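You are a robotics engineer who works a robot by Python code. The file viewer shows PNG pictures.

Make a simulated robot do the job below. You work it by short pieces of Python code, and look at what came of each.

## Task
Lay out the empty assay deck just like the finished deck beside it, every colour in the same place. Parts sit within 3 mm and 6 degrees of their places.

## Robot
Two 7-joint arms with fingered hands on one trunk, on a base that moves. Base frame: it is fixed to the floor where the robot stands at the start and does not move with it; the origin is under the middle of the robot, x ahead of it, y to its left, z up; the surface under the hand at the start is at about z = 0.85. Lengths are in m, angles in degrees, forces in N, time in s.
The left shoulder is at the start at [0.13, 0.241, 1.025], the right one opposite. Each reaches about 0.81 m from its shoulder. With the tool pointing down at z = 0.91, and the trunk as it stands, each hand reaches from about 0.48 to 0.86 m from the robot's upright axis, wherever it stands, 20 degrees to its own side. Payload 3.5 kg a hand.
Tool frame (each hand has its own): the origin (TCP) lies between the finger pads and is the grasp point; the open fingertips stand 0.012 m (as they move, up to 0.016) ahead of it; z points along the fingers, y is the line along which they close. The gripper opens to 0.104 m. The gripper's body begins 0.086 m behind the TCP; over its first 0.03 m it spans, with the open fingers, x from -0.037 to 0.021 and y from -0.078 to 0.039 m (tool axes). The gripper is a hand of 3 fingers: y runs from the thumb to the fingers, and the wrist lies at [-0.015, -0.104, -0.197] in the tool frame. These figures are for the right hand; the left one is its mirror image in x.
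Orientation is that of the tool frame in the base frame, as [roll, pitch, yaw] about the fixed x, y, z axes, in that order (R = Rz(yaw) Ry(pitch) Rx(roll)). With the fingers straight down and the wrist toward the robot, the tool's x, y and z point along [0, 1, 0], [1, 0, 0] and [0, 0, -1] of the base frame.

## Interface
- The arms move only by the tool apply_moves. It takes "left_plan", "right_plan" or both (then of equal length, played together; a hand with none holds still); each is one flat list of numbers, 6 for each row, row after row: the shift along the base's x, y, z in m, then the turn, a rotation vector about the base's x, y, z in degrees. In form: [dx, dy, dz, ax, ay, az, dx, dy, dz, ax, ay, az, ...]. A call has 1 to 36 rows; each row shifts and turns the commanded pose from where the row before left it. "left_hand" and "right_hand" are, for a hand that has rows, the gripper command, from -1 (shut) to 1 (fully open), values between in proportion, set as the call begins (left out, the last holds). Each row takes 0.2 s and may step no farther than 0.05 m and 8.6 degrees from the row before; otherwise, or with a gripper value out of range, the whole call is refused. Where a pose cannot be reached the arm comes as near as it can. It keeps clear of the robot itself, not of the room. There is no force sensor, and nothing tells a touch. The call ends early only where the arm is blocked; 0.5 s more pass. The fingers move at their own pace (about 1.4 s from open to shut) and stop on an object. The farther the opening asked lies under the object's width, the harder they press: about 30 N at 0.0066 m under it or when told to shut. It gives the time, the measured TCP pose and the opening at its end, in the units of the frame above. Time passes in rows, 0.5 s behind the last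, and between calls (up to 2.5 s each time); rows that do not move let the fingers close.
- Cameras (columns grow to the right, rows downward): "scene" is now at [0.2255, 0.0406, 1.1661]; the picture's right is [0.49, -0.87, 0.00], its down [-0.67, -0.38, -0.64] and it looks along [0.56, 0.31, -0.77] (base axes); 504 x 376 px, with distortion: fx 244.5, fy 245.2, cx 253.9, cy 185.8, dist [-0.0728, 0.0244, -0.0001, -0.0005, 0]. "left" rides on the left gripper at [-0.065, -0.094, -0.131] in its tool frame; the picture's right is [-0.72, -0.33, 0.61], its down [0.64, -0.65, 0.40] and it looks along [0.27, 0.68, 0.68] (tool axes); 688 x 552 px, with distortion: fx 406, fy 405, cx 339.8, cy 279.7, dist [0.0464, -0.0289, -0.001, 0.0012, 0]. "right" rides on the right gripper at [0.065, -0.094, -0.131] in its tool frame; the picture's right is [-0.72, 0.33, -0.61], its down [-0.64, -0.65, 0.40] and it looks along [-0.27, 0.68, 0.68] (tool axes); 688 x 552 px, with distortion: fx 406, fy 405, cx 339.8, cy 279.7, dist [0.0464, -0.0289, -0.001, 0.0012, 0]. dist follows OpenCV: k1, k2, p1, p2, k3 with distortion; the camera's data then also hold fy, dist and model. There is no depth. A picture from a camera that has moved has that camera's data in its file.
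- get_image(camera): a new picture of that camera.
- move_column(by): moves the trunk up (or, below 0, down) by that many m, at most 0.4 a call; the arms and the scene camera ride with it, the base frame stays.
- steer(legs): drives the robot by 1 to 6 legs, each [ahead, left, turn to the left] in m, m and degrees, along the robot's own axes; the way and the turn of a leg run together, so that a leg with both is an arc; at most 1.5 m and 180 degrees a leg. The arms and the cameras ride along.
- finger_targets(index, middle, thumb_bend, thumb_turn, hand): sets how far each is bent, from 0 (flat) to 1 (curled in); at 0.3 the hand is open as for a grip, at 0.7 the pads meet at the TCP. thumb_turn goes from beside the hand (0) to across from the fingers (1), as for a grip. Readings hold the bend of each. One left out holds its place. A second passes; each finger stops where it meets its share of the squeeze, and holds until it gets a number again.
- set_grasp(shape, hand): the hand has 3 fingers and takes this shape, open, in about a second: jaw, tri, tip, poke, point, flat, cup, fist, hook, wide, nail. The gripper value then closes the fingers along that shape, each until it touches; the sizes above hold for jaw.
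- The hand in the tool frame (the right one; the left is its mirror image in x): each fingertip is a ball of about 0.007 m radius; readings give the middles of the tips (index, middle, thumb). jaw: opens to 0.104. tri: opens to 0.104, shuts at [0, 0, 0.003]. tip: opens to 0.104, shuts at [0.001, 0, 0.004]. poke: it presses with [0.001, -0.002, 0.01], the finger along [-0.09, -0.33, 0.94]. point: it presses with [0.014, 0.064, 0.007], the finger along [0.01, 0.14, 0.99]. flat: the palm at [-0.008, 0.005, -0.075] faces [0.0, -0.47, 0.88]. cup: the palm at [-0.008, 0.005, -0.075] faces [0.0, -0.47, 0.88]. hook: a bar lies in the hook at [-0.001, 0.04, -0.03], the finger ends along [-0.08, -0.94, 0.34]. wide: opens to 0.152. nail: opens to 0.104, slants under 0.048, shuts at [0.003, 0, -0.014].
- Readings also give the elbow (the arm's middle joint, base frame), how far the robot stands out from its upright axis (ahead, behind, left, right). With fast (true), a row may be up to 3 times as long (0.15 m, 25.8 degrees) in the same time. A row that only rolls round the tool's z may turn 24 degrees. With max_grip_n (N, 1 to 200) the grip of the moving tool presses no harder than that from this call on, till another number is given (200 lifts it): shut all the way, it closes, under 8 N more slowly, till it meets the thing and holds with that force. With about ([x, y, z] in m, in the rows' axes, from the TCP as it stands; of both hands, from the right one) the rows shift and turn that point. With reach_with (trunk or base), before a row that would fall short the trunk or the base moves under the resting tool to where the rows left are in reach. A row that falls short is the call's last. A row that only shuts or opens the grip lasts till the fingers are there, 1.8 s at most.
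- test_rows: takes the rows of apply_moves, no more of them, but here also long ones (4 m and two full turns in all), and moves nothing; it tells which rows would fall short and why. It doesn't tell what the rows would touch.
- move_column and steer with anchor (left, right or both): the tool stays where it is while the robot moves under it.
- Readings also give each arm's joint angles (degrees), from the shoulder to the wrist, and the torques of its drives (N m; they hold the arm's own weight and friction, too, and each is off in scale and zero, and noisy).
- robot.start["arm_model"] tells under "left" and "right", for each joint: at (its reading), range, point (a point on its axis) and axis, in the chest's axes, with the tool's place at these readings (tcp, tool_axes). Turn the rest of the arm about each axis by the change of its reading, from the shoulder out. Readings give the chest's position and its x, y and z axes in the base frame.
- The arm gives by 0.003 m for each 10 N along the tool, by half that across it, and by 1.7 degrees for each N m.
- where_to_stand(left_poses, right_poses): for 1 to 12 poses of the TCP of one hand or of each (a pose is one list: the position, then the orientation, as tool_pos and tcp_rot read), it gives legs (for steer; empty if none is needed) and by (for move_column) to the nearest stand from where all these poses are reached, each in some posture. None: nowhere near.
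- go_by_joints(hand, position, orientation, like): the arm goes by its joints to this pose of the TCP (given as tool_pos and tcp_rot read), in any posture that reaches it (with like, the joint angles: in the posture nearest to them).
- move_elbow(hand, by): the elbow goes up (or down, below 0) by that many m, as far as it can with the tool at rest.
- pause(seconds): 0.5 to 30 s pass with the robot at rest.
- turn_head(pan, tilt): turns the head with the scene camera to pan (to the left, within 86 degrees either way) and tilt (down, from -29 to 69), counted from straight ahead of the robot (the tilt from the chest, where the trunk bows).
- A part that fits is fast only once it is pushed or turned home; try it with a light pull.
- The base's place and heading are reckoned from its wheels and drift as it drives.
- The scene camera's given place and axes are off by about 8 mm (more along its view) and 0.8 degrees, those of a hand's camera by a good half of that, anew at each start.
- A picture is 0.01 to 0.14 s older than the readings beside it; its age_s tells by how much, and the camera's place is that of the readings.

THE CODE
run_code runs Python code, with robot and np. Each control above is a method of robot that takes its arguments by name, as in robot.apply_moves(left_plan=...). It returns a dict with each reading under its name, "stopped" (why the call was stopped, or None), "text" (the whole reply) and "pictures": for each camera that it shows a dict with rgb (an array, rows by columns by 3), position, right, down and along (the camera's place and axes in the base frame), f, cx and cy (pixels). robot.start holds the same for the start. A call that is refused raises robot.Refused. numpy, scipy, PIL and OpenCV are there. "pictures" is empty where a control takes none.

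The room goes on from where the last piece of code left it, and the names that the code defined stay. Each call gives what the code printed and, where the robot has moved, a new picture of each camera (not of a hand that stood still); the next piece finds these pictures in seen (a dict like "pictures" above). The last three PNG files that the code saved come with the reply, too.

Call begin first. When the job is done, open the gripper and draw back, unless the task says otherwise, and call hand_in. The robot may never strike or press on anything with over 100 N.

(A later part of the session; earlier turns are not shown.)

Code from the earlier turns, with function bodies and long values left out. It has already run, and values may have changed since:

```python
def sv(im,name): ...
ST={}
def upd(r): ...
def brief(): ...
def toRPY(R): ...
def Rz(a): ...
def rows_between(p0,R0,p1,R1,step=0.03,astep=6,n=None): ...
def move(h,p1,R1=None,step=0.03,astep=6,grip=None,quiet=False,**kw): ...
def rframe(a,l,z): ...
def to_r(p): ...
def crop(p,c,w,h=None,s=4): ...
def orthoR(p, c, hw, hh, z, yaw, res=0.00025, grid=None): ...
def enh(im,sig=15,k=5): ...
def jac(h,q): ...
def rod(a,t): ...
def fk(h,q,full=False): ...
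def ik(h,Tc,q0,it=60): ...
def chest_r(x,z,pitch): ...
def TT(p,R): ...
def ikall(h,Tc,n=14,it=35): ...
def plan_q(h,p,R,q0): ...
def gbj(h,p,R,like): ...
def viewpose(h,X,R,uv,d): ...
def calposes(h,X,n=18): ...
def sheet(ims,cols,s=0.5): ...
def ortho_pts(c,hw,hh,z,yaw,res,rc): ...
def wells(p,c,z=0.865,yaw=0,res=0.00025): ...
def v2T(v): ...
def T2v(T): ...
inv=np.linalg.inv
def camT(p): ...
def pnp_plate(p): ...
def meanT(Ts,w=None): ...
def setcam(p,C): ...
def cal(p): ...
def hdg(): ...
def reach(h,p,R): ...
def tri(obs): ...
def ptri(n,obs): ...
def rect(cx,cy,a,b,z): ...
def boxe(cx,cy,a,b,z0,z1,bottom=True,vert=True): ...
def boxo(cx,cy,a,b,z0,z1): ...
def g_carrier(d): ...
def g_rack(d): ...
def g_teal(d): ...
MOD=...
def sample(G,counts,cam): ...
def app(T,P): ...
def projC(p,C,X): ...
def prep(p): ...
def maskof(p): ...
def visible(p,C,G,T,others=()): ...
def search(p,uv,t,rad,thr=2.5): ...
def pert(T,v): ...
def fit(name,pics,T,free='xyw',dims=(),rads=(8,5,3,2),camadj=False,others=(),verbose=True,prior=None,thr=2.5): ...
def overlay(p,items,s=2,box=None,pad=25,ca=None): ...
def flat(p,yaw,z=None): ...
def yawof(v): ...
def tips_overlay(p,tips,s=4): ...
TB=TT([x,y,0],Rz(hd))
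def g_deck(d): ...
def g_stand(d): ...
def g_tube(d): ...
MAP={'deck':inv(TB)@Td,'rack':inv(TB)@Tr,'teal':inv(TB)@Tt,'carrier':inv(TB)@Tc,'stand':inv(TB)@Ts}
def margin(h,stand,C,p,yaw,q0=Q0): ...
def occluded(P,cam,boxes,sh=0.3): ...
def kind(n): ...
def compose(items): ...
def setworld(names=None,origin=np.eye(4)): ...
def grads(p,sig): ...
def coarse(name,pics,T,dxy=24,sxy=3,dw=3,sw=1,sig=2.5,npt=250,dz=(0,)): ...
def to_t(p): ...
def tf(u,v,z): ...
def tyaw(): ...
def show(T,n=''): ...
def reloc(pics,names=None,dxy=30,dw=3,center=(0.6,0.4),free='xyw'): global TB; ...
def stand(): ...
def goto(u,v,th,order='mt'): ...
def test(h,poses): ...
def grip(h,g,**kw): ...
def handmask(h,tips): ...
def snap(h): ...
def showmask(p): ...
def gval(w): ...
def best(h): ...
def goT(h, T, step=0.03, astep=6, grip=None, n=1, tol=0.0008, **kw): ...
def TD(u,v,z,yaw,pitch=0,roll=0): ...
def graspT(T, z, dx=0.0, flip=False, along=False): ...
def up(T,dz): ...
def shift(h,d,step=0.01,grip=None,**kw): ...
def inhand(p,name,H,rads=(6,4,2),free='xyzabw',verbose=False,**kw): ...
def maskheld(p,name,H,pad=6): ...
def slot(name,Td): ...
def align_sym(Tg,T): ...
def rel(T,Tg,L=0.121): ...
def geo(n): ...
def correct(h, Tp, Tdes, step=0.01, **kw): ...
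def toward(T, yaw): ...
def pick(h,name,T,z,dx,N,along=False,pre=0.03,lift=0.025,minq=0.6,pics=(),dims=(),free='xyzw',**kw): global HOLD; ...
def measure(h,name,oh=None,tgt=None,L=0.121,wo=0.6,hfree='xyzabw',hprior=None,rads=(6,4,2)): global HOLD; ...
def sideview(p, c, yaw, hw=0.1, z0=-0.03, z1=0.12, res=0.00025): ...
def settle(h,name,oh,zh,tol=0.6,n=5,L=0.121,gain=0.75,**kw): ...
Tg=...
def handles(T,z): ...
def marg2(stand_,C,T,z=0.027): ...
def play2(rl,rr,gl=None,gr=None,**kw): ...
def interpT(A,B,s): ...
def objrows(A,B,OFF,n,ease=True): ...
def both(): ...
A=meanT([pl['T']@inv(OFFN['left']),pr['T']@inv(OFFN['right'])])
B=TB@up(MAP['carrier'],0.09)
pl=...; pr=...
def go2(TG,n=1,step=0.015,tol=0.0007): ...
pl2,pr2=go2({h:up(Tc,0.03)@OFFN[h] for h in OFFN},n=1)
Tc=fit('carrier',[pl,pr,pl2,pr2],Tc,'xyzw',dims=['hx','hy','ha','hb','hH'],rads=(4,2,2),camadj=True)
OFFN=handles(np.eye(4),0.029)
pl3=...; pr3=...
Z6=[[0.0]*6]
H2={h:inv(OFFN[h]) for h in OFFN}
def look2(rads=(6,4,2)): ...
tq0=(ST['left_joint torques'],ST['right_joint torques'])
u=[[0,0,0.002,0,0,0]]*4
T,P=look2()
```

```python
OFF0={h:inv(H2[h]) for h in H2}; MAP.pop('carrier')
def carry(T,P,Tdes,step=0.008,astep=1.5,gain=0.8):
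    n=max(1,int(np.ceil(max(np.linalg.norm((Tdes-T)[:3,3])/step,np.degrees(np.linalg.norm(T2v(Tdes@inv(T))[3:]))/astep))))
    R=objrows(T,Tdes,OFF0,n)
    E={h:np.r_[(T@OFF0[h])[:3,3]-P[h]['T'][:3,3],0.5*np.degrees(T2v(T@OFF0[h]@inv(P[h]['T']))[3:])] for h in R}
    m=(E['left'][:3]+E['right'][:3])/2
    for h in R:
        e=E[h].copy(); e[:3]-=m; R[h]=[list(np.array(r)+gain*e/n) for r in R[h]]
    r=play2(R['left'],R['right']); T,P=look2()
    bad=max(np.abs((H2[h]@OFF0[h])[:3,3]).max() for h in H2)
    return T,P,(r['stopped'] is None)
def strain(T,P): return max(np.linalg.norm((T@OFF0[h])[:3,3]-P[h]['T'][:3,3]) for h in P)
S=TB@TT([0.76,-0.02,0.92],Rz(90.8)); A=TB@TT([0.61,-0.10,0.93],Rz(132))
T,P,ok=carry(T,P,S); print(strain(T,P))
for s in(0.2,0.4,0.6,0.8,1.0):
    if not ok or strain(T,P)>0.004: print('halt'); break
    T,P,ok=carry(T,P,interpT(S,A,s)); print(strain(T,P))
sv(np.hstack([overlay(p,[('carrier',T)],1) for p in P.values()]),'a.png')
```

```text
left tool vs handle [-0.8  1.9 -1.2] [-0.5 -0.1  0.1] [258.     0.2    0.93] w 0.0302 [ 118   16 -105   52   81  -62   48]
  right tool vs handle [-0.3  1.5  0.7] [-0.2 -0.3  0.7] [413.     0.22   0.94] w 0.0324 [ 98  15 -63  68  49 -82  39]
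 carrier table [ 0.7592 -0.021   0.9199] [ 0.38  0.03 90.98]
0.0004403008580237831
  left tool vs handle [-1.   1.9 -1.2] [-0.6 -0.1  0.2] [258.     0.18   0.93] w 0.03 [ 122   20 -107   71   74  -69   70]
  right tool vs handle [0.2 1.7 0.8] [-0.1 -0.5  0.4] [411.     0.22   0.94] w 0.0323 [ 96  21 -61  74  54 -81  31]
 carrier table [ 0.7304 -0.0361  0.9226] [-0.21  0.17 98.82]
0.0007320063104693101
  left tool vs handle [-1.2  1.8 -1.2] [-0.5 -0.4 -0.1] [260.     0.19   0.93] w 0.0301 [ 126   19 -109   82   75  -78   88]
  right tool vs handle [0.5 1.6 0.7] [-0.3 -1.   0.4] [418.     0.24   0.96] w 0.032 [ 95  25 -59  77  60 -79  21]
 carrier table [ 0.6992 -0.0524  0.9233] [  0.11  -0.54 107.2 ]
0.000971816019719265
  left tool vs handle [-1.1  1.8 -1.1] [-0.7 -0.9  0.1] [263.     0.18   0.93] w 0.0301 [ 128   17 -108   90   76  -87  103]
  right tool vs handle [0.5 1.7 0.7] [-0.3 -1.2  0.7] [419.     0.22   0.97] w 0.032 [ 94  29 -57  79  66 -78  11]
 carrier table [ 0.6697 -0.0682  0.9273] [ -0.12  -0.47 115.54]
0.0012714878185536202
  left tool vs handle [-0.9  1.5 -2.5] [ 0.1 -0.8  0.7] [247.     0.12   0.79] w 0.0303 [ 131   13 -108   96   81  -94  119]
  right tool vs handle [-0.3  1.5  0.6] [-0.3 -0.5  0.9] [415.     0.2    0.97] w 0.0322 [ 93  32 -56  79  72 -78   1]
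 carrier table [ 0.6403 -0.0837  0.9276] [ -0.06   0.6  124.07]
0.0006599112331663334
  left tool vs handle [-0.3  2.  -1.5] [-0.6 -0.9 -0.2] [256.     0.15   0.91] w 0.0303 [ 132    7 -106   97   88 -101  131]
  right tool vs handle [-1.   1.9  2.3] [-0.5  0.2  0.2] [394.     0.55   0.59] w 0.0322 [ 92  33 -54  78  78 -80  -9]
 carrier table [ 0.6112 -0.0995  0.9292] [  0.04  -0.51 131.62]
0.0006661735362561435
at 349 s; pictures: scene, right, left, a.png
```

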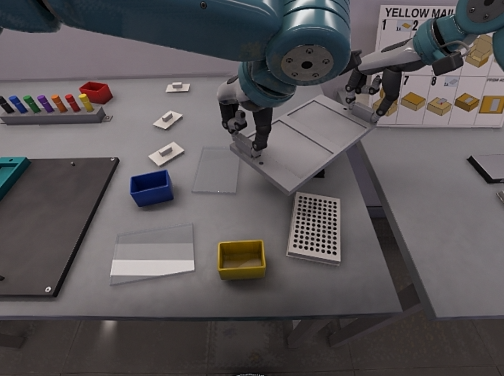

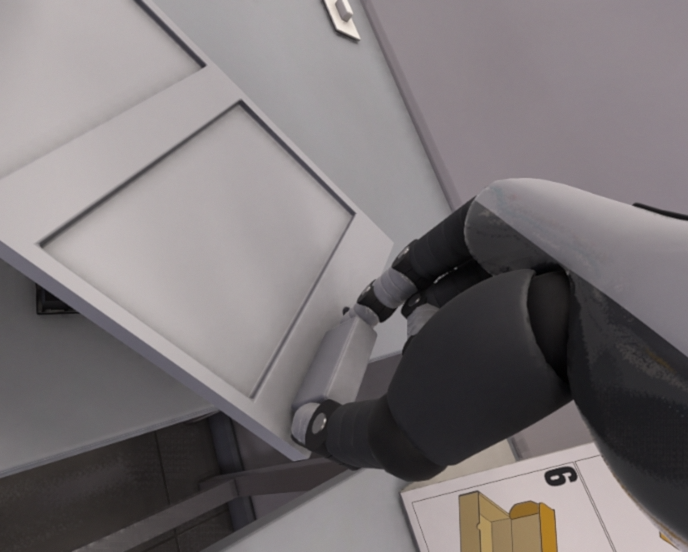

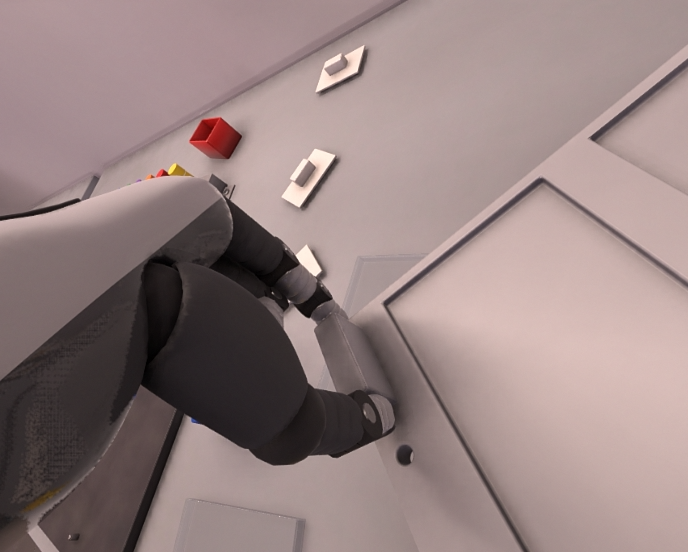

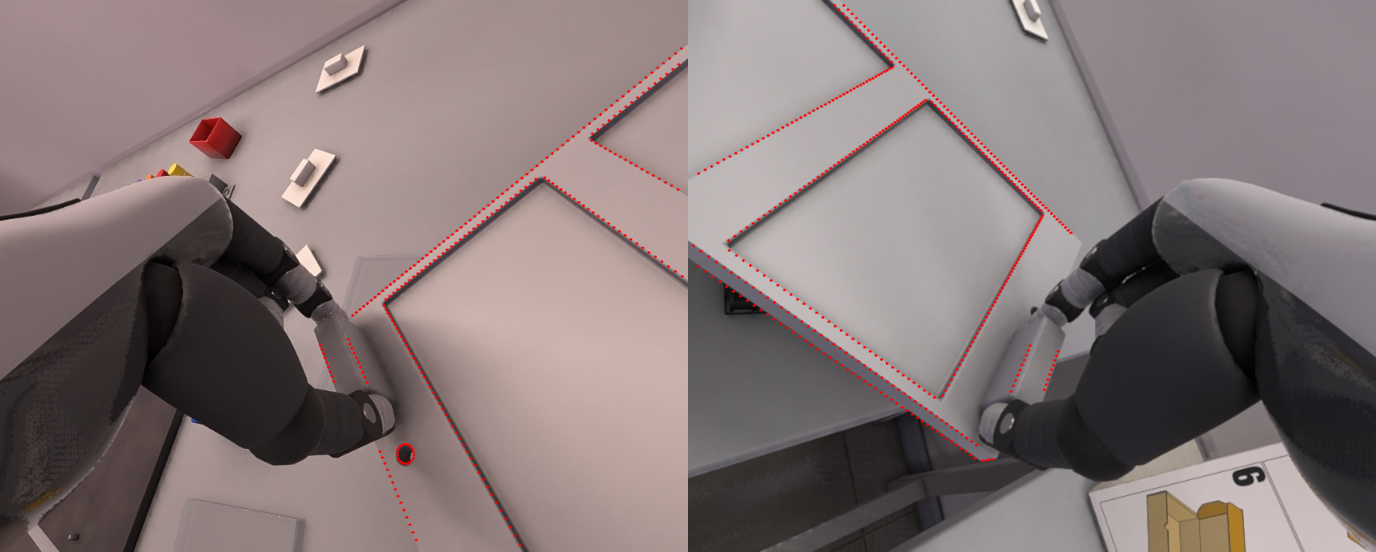

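```python
def g_carrier(d):
    H=d['H']; zb=d['zb']; f=H-d['pd']
    s=boxe(0,0,d['L'],d['W'],zb,H); c=[]
    o=[boxo(0,0,d['L'],d['W'],zb,f),boxo(0,0,2*d['px']-d['pa'],d['W'],zb,H)]
    e=d['px']+d['pa']/2
    for k in(1,-1):
        s+=rect(k*d['px'],0,d['pa'],d['pb'],H)+rect(k*d['px'],0,d['pa'],d['pb'],f)
        s+=boxe(k*d['hx'],-k*d['hy'],d['ha'],d['hb'],H,d['hH'],False,False); o.append(boxo(k*d['hx'],-k*d['hy'],d['ha'],d['hb'],zb,d['hH']))
        o.append(boxo(k*(e+d['L']/2)/2,0,d['L']/2-e,d['W'],zb,H)); o.append(boxo(0,k*(d['pb']+d['W'])/4,d['L'],(d['W']-d['pb'])/2,zb,H))
        c.append(((k*d['P']/2,0,H),d['r']))
    return dict(segs=s,boxes=o,circ=c)
d=dict(MOD['carrier'][1]); d.update(pd=3.0,zb=0.0); MOD['carrier']=(g_carrier,d)
T_=fit('carrier',[pl,pr,pl2,pr2,pl3,pr3],Tc,'xyzw',dims=['pd','pa','pb','px','W'],rads=(3,2,2),camadj=True); MOD['carrier'][1].update(fit.d)
T=fit('carrier',list(P.values()),T,'xyzabw',dims=['zb'],rads=(4,3,2),camadj=True); MOD['carrier'][1].update(fit.d)
T,P=look2(rads=(4,2))
sv(np.hstack([overlay(p,[('carrier',T)],1) for p in P.values()]),'a.png')
upd(robot.steer(legs=[[-0.02,0.0,0],[0,0,23]])); T,P=look2(rads=(4,2)); print(stand())
```

```text
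carrier n 3075 med|r| 0.16 in<0.7 0.85 pos(r) [0.7359 0.037  0.8498] rpy(r) [ 0.    0.   96.62] sd [0.21 0.21 0.21 0.04]
    {'pd': 3.6, 'pa': 87.91, 'pb': 130.49, 'px': 54.76, 'W': 141.14} [0.09 0.06 0.13 0.04 0.12]
carrier n 952 med|r| 0.22 in<0.7 0.87 pos(r) [ 0.5905 -0.058   0.9292] rpy(r) [  0.03  -0.44 137.67] sd [0.36 0.36 0.35 0.09 0.11 0.07]
    {'zb': 0.48} [0.28]
  left tool vs handle [-0.4  2.  -1.5] [-0.8 -0.9 -0.2] [377.     0.23   0.82] w 0.0303 [ 132    7 -106   97   88 -101  131]
  right tool vs handle [-0.4  1.7  0.7] [-0.1 -0.9  0.3] [571.    0.2   0.9] w 0.0322 [ 92  33 -54  78  78 -80  -9]
 carrier table [ 0.6111 -0.0995  0.9292] [  0.03  -0.44 131.59]
  left tool vs handle [-0.2  2.1 -1.3] [-0.6 -0.9 -0.1] [378.     0.19   0.8 ] w 0.0303 [ 132    7 -106   97   88 -101  131]
  right tool vs handle [-0.2  1.6  0.5] [-0.1 -0.9  0.5] [577.     0.17   0.88] w 0.0322 [ 92  33 -54  78  78 -80  -9]
 carrier table [0.5922 0.1374 0.9297] [  0.06  -0.43 154.72]
[ 0.01589097  0.024576   17.01960592]
at 351 s; pictures: scene, right, left, a.png
```

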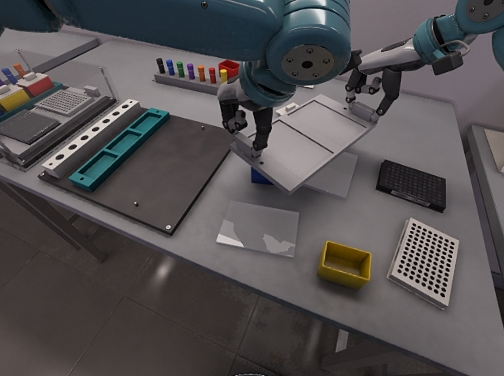

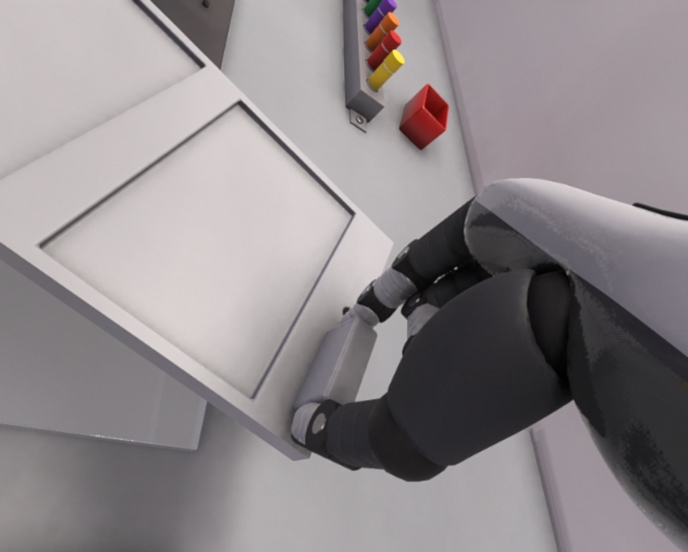

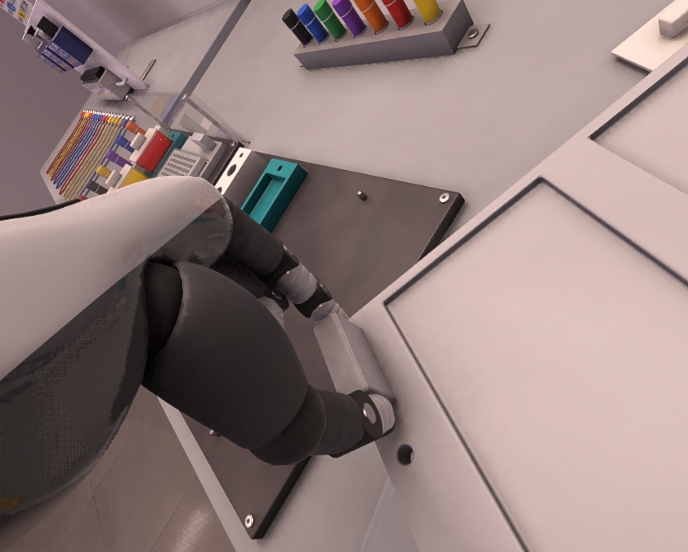

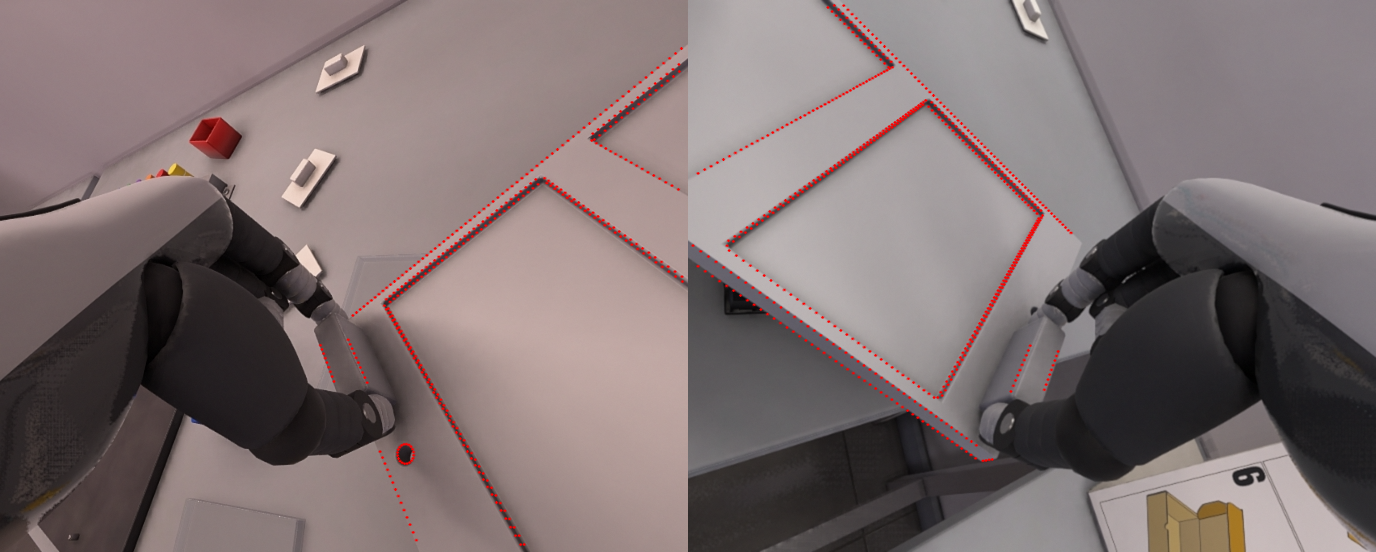

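```python
upd(robot.steer(legs=[[0,0,25.3]])); T,P=look2(rads=(4,2)); print(stand())
ms=[maskheld(P[h],'carrier',H2[h]) for h in P]
reloc(ms,dxy=24,dw=2.25); print(stand()); show(T)
sv(np.hstack([overlay(p,[('world',TB)],1) for p in ms]),'a.png')
```

```text
left tool vs handle [-0.1  2.1 -1.2] [-0.7 -1.  -0. ] [373.     0.25   0.91] w 0.0303 [ 132    7 -105   97   88 -101  131]
  right tool vs handle [0.1 1.6 0.5] [-0.  -0.9  0.5] [574.     0.21   0.92] w 0.0321 [ 92  33 -54  78  78 -80  -9]
 carrier table [0.4917 0.3685 0.9297] [  0.    -0.5  179.54]
[ 0.01623265  0.02155884 42.11960592]
reloc shift [18.4  0.   0. ] -0.3 q [1439.      0.34    0.79]
[ 0.00012266  0.02182098 42.41794194]
 table [0.4737 0.3713 0.9297] [  0.    -0.5  179.84]
at 353 s; pictures: scene, right, left, a.png
```

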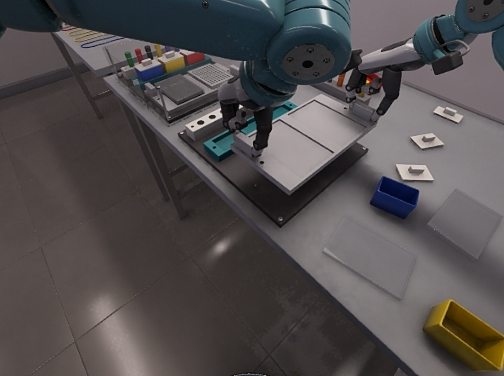

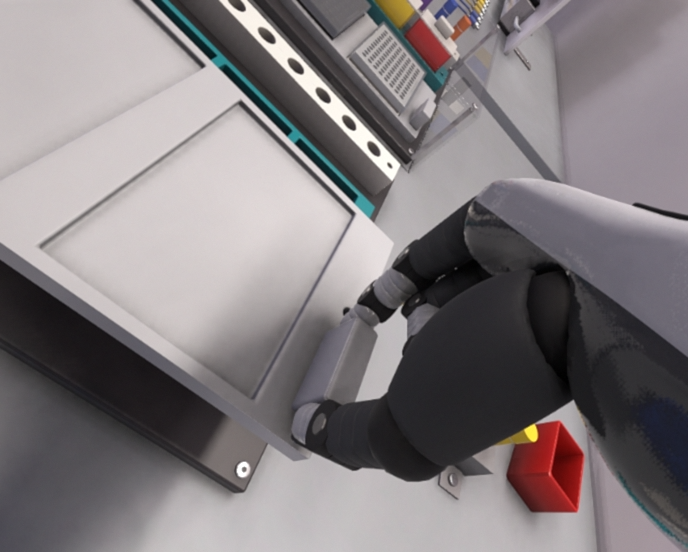

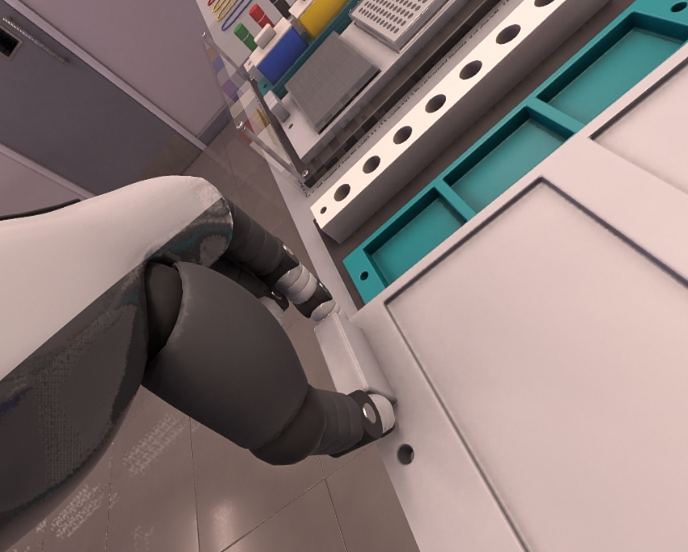

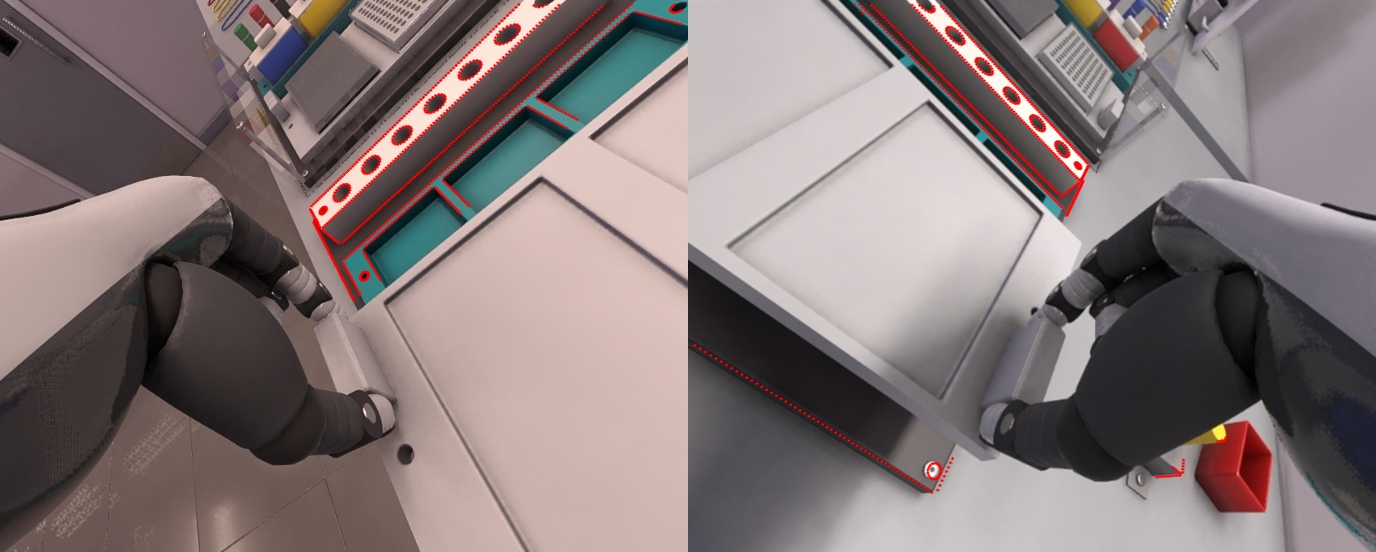

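```python
def jointfit(pics,static,name,T,D,free='xyzabw',rads=(4,2,2),dfree='xyzw'):
    Gs=compose([(n,inv(MAP['deck'])@MAP[n]) for n in static]); M0=inv(D)@T
    def gj(d):
        g=compose([(name,pert(M0,np.array([d[c] for c in 'xyzabw'])))]); return {k:Gs[k]+g[k] for k in Gs}
    MOD['joint']=(gj,{c:0.0 for c in 'xyzabw'})
    D=fit('joint',pics,D,dfree,dims=list(free),rads=rads,camadj=True,verbose=False); jointfit.d=fit.d; jointfit.ca=fit.ca
    return D@pert(M0,np.array([fit.d[c] for c in 'xyzabw'])),D
Td=TB@MAP['deck']
def meas_c():
    global T,P,Td,Tg
    T,P=look2(rads=(4,2))
    Tj,Td=jointfit(list(P.values()),['deck','rack','teal'],'carrier',T,Td); Tg=align_sym(slot('carrier',Td),Tj); print(np.round(fit.q,2),end=''); M=rel(Tj,Tg)
    Tg=T@inv(M); return M
M=meas_c()
T,P,ok=carry(T,P,up(Tg,0.03)); M=meas_c()
T,P,ok=carry(T,P,up(Tg,0.0135),step=0.004); M=meas_c()
sv(np.hstack([overlay(p,[('joint',Td,jointfit.d)],1,ca=ca) for p,ca in zip(P.values(),jointfit.ca)]),'a.png')
```

```text
left tool vs handle [-0.1  2.1 -1.2] [-0.7 -0.9 -0. ] [374.     0.25   0.91] w 0.0303 [ 132    7 -105   97   88 -101  131]
  right tool vs handle [0.1 1.6 0.4] [-0.  -0.9  0.5] [573.     0.21   0.91] w 0.0321 [ 92  33 -54  78  78 -80  -9]
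 carrier table [0.4737 0.3713 0.9297] [ -0.    -0.5  179.84]
[2568.      0.28    0.88] rel mid [ 2.99 17.49 69.81] ends [ 2.99 16.99 70.72] [ 3.   17.99 68.89] rpy [-0.09 -0.44 -0.23]
  left tool vs handle [-0.   2.1 -1.2] [-0.7 -0.6  0. ] [378.     0.31   0.89] w 0.0301 [ 127    8 -109   98   83  -98  132]
  right tool vs handle [-0.1  1.6  0.5] [-0.1 -0.5  0.6] [578.     0.2    0.91] w 0.0322 [ 89  31 -55  75  75 -75 -11]
 carrier table [0.4761 0.3883 0.8899] [ -0.01  -0.05 179.93]
  left tool vs handle [-0.   2.1 -1.2] [-0.7 -0.6  0. ] [375.     0.31   0.9 ] w 0.0301 [ 127    8 -109   98   83  -98  132]
  right tool vs handle [-0.1  1.6  0.5] [-0.1 -0.5  0.6] [578.    0.2   0.9] w 0.0322 [ 89  31 -55  75  75 -75 -11]
 carrier table [0.4761 0.3883 0.8899] [ -0.01  -0.05 179.93]
[2481.      0.27    0.88] rel mid [ 0.78 -0.11 29.85] ends [ 0.78 -0.36 29.95] [ 0.78  0.14 29.74] rpy [-0.05 -0.05 -0.12]
  left tool vs handle [-0.1  2.1 -1.3] [-0.7 -0.9 -0.3] [373.     0.25   0.9 ] w 0.0301 [ 125    8 -110   97   81  -97  134]
  right tool vs handle [-0.1  1.7  0.5] [-0.1 -0.8  0.5] [577.     0.23   0.9 ] w 0.0322 [ 87  31 -55  75  75 -74 -12]
 carrier table [0.4775 0.3889 0.8734] [  0.05  -0.29 179.89]
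  left tool vs handle [-0.1  2.1 -1.3] [-0.7 -0.9 -0.3] [379.     0.25   0.89] w 0.0301 [ 125    8 -110   97   81  -97  134]
  right tool vs handle [-0.1  1.7  0.5] [-0.1 -0.8  0.5] [578.     0.24   0.9 ] w 0.0322 [ 87  31 -55  75  75 -74 -12]
 carrier table [0.4775 0.3889 0.8734] [  0.05  -0.29 179.9 ]
[2561.      0.29    0.84] rel mid [-0.57 -0.69 12.76] ends [-0.58 -0.74 13.41] [-0.57 -0.64 12.11] rpy [ 0.02 -0.31 -0.02]
at 356 s; pictures: scene, right, left, a.png
```

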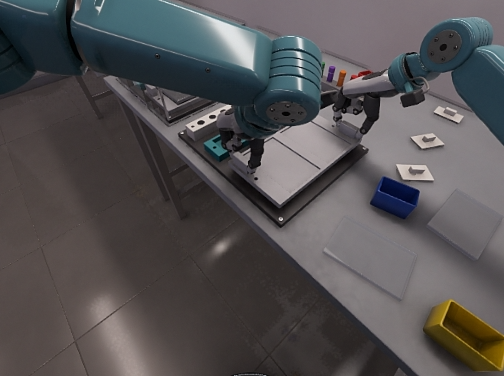

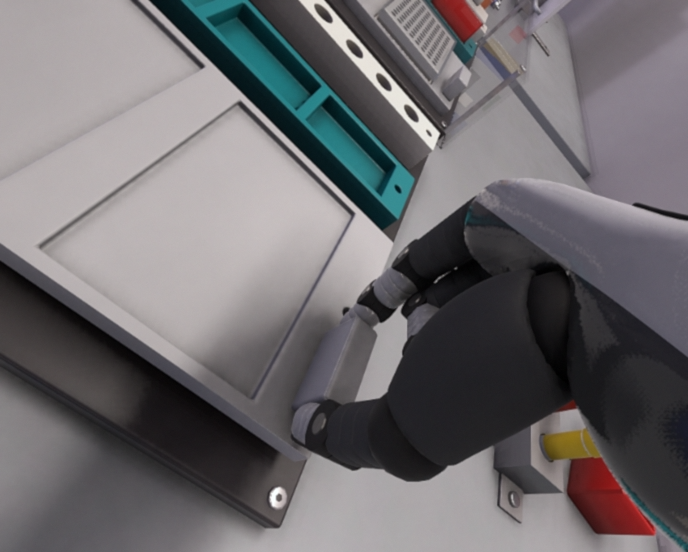

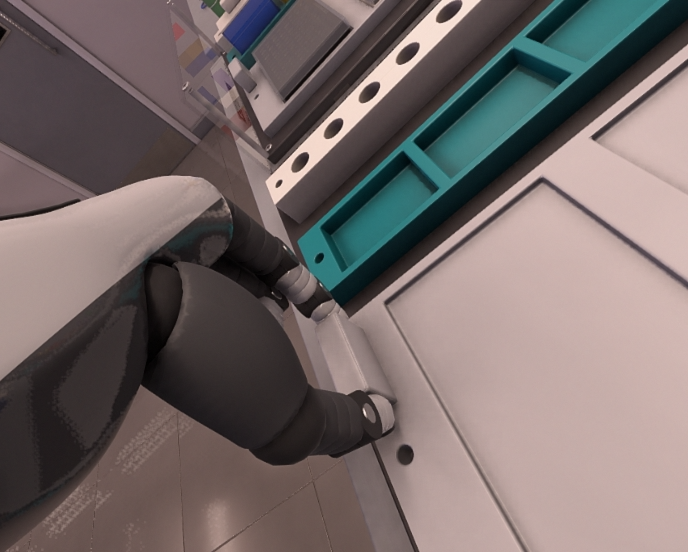

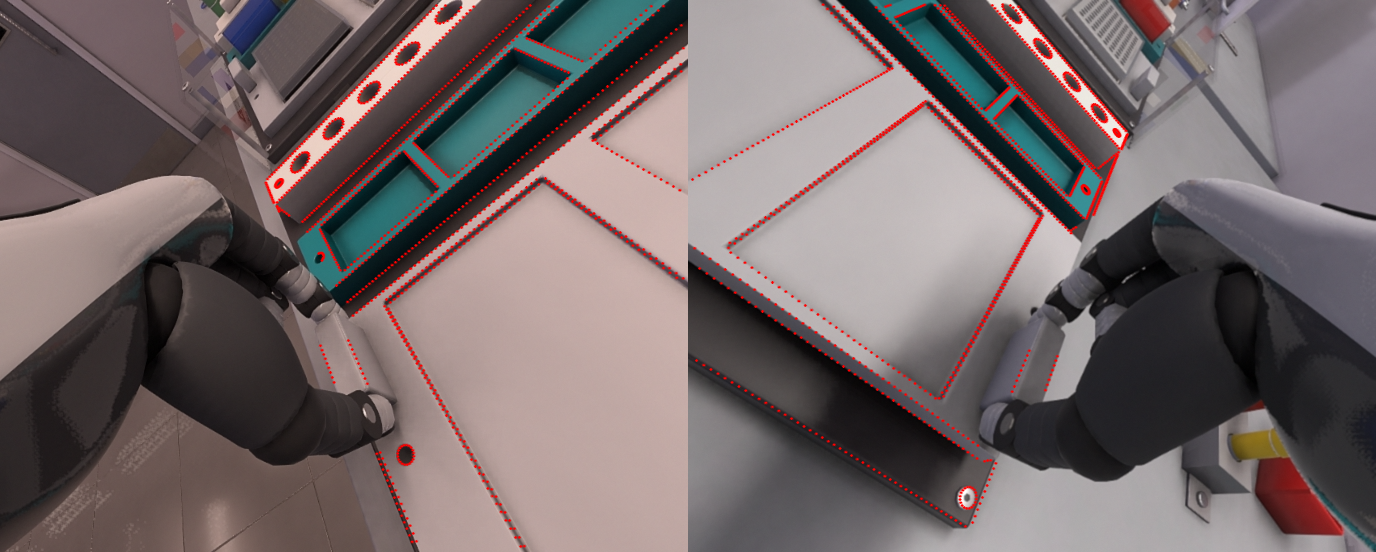

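```python
for st in(['deck'],['teal'],['rack']):
    Tj,D=jointfit(list(P.values()),st,'carrier',T,Td); print(st,np.round(fit.q,2),end=''); rel(Tj,align_sym(slot('carrier',D),Tj))
Tj,D=jointfit(list(P.values()),['deck','rack','teal'],'carrier',T,Td); print(jointfit.ca.round(2))
sv(np.hstack([overlay(P['right'],[('joint',D,jointfit.d)],5,box=(200,400,330,540),ca=jointfit.ca[1]),overlay(P['left'],[('joint',D,jointfit.d)],5,box=(340,400,470,540),ca=jointfit.ca[0])]),'a.png')
```

```text
['deck'] [1201.      0.27    0.87] rel mid [-3.28 -0.88  9.73] ends [-3.28 -1.06 10.46] [-3.28 -0.71  9.  ] rpy [ 0.08 -0.35 -0.08]
['teal'] [1789.      0.25    0.91] rel mid [ 0.07 -0.59 12.75] ends [ 0.06 -1.19 13.3 ] [ 0.07  0.   12.19] rpy [ 0.04 -0.26 -0.28]
['rack'] [1604.      0.25    0.91] rel mid [-0.24 -0.7  13.04] ends [-0.24 -0.91 13.56] [-0.24 -0.48 12.51] rpy [ 0.04 -0.25 -0.1 ]
[[-0.07  0.37  0.18 -0.01  0.05  0.03]
 [ 0.07 -0.37 -0.18  0.05 -0.02 -0.01]]
at 356 s; pictures: a.png
```

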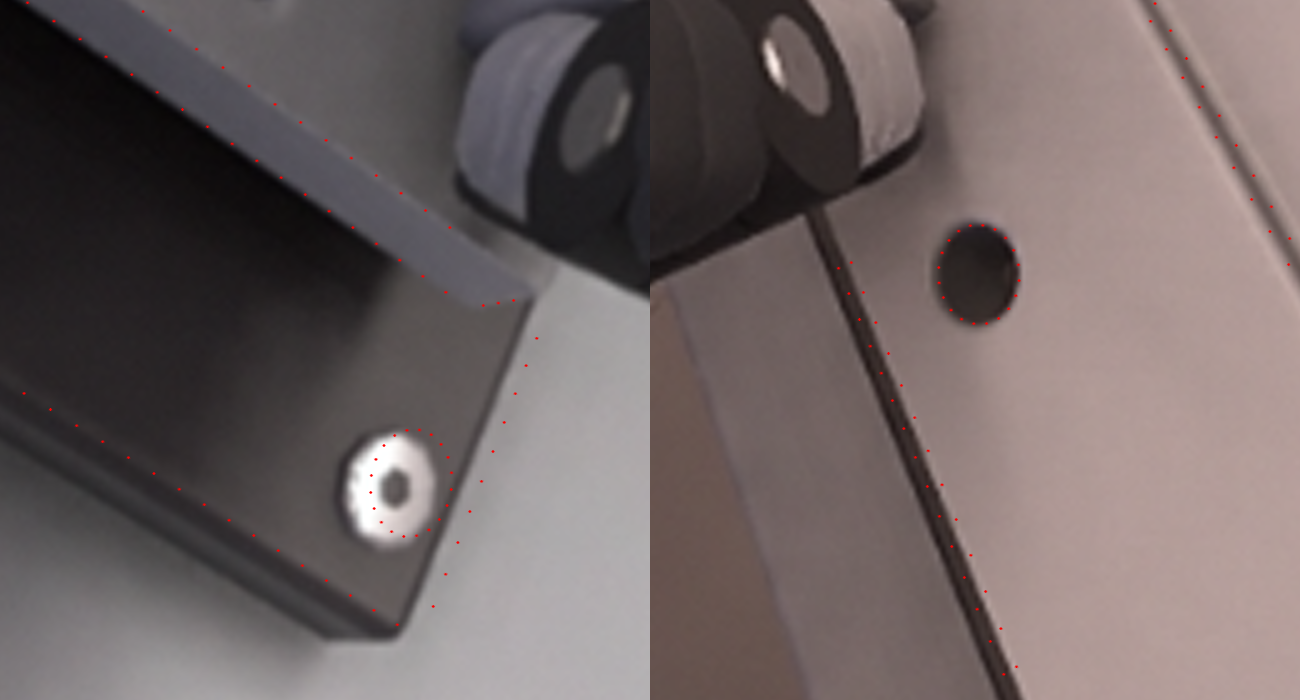

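```python
def ov2(p,ca,box):
    return overlay(p,[('deck',D),('carrier',Tj),('teal',D@inv(MAP['deck'])@MAP['teal'])],5,box=box,ca=ca)
sv(np.hstack([ov2(P['left'],jointfit.ca[0],(340,400,480,552)),ov2(P['left'],jointfit.ca[0],(250,160,390,312))]),'a.png')
sv(np.hstack([ov2(P['right'],jointfit.ca[1],(340,100,480,252)),ov2(P['right'],jointfit.ca[1],(0,320,140,472))]),'b.png')
```

```text
at 356 s; pictures: a.png, b.png
```

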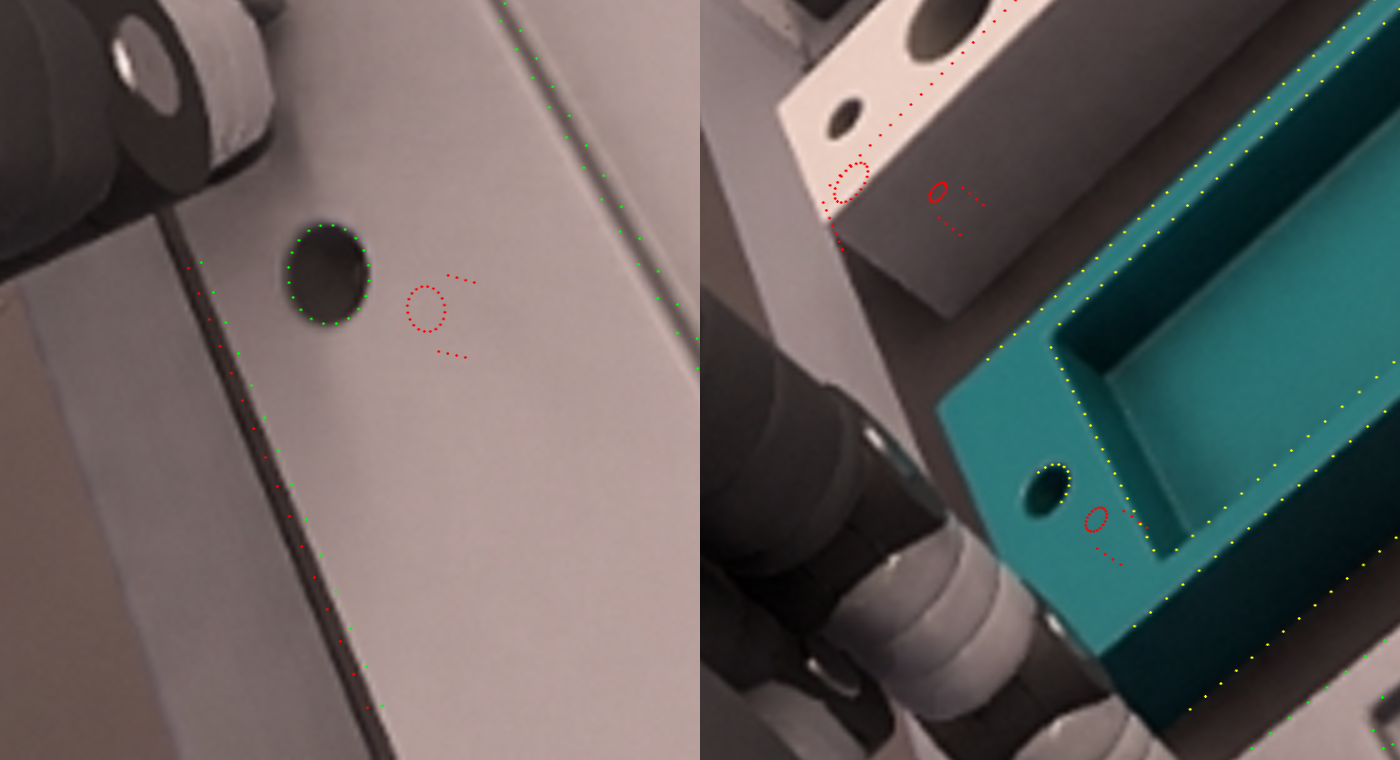

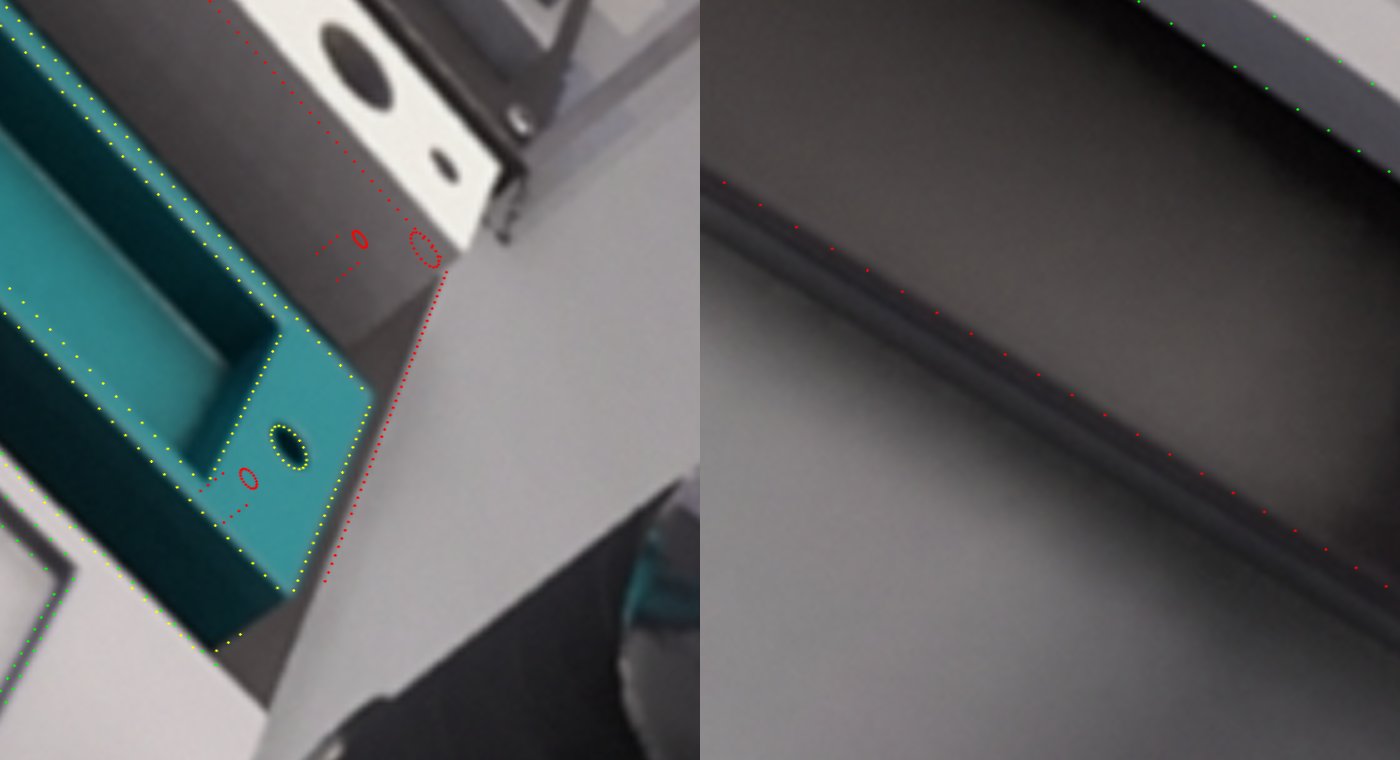

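```python
BIAS=TT([0.0006,0,0],np.eye(3))
T,P,ok=carry(T,P,up(Tg@BIAS,0.012),step=0.002); M=meas_c()
dn=[[0,0,-0.0015,0,0,0]]
play2(dn*3,dn*3); M=meas_c()
if M[2,3]<0.009 and abs(toRPY(M[:3,:3])[1])<0.6:
    play2(dn*3,dn*3); M=meas_c()
sv(np.hstack([crop(P['left'],(405,455),60,60,8),crop(P['right'],(345,312),60,60,8)]),'a.png')
```

```text
left tool vs handle [-0.1  2.1 -1.3] [-0.6 -0.7 -0.3] [379.     0.25   0.89] w 0.0301 [ 125    8 -110   98   81  -97  134]
  right tool vs handle [-0.   1.7  0.5] [-0.1 -1.2  0. ] [576.     0.24   0.92] w 0.0322 [ 87  31 -55  76  74 -74 -12]
 carrier table [0.4766 0.3882 0.8721] [  0.06  -0.07 179.84]
  left tool vs handle [-0.2  2.1 -1.3] [-0.6 -0.7 -0.3] [378.     0.25   0.89] w 0.0301 [ 125    8 -110   98   81  -97  134]
  right tool vs handle [-0.   1.7  0.5] [-0.1 -1.2  0. ] [576.     0.24   0.9 ] w 0.0322 [ 87  31 -55  76  74 -74 -12]
 carrier table [0.4766 0.3882 0.8721] [  0.06  -0.07 179.84]
[2610.      0.27    0.86] rel mid [ 0.27  0.29 12.32] ends [ 0.27 -0.11 12.42] [ 0.27  0.69 12.21] rpy [-0.06 -0.05 -0.19]
  left tool vs handle [ 0.1  1.9 -2.8] [ 0.4  0.1 -1.2] [351.     0.25   0.82] w 0.0311 [ 125    8 -110   98   81  -97  134]
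  right tool vs handle [-0.2  1.7  0.5] [-0.3 -1.2 -0.2] [576.     0.21   0.91] w 0.0322 [ 86  32 -55  76  74 -73 -12]
 carrier table [0.4765 0.3882 0.8684] [ -0.01   0.16 179.45]
[2561.      0.27    0.86] rel mid [0.43 0.73 8.88] ends [ 0.43 -0.25  8.86] [0.44 1.71 8.9 ] rpy [ 0.12  0.01 -0.46]
  left tool vs handle [ 0.   1.7 -3.3] [ 0.5  0.8 -1.5] [362.     0.34   0.7 ] w 0.0314 [ 124    8 -110   98   81  -97  135]
  right tool vs handle [-0.7  1.9  0.7] [-0.5 -1.2  0.2] [559.     0.39   0.61] w 0.0326 [ 86  32 -55  76  74 -73 -12]
 carrier table [0.4763 0.3875 0.8632] [  0.29   0.   179.7 ]
[2498.      0.26    0.89] rel mid [0.83 1.03 3.18] ends [0.82 0.38 3.11] [0.83 1.67 3.25] rpy [ 0.14  0.03 -0.3 ]
at 359 s; pictures: scene, right, left, a.png
```

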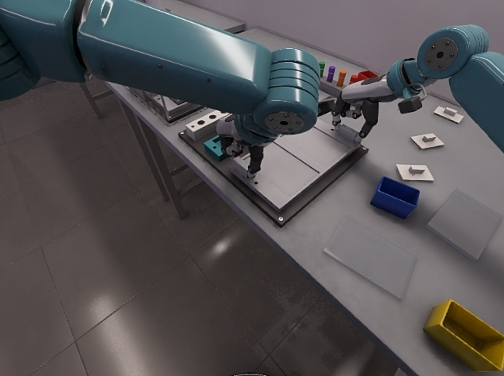

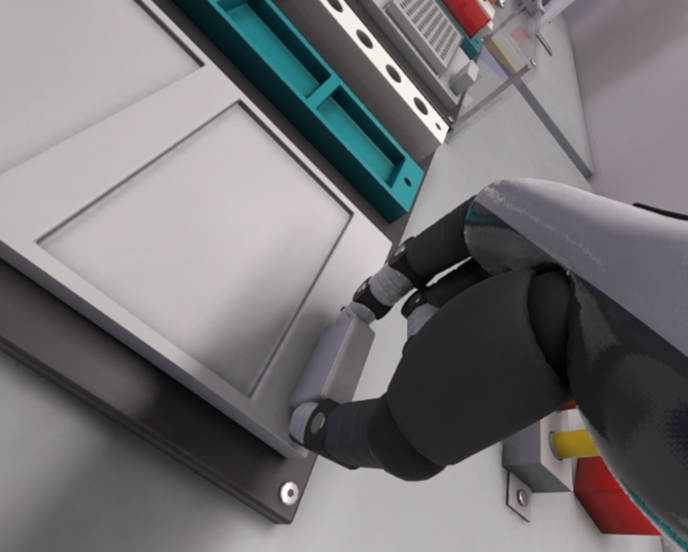

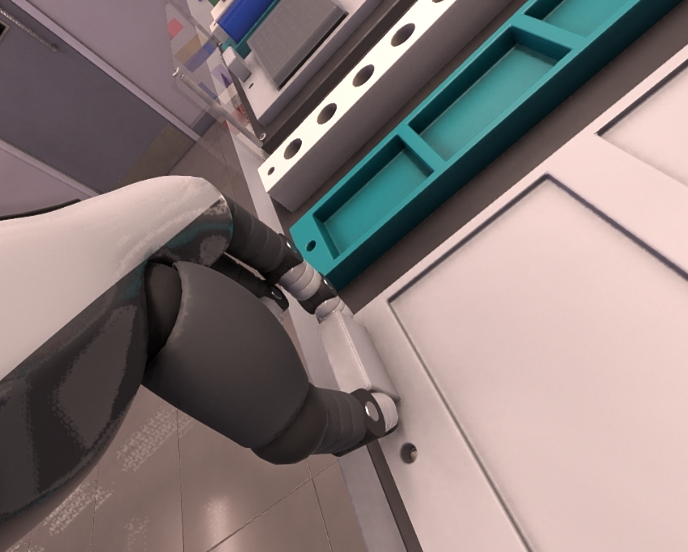

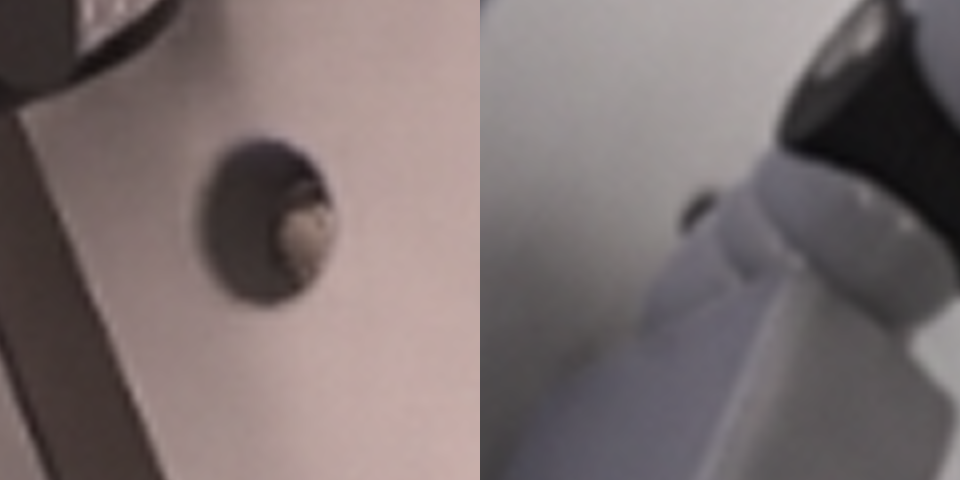

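```python
dn=[[0,0,-0.001,0,0,0]]
play2(dn*2,dn*2); M=meas_c()
play2(Z6,Z6,gval(0.062),gval(0.062)); play2(Z6*3,Z6*3); print(ST['left_grip_width'],ST['right_grip_width'])
u=[[0,0,0.012,0,0,0]]*7; play2(u,u)
pl=snap('left'); pr=snap('right')
Tj,D=jointfit([pl,pr],['deck','rack','teal'],'carrier',T,Td); print(np.round(fit.q,2),end=''); rel(Tj,align_sym(slot('carrier',D),Tj))
MAP['carrier']=MAP['deck']@inv(D)@Tj
sv(np.hstack([overlay(p,[('joint',D,jointfit.d)],1,ca=ca) for p,ca in zip((pl,pr),jointfit.ca)]),'a.png')
```

```text
left tool vs handle [ 0.3  1.5 -3.1] [ 0.4  1.1 -1.6] [368.     0.35   0.72] w 0.0314 [ 124    8 -110   98   80  -97  135]
  right tool vs handle [-1.2  1.7  0.2] [-0.1 -1.   0.3] [573.     0.19   0.91] w 0.0326 [ 85  32 -55  77  74 -72 -12]
 carrier table [0.4762 0.3875 0.8615] [  0.05   0.28 179.74]
[2480.      0.25    0.89] rel mid [0.91 1.04 1.57] ends [0.9  0.38 1.1 ] [0.91 1.7  2.05] rpy [-0.17  0.23 -0.31]
0.0622 0.0627
[3570.      0.27    0.87] rel mid [0.25 1.52 2.28] ends [0.25 1.04 2.35] [0.25 2.   2.22] rpy [ 0.08 -0.03 -0.23]
at 365 s; pictures: scene, right, left, a.png
```

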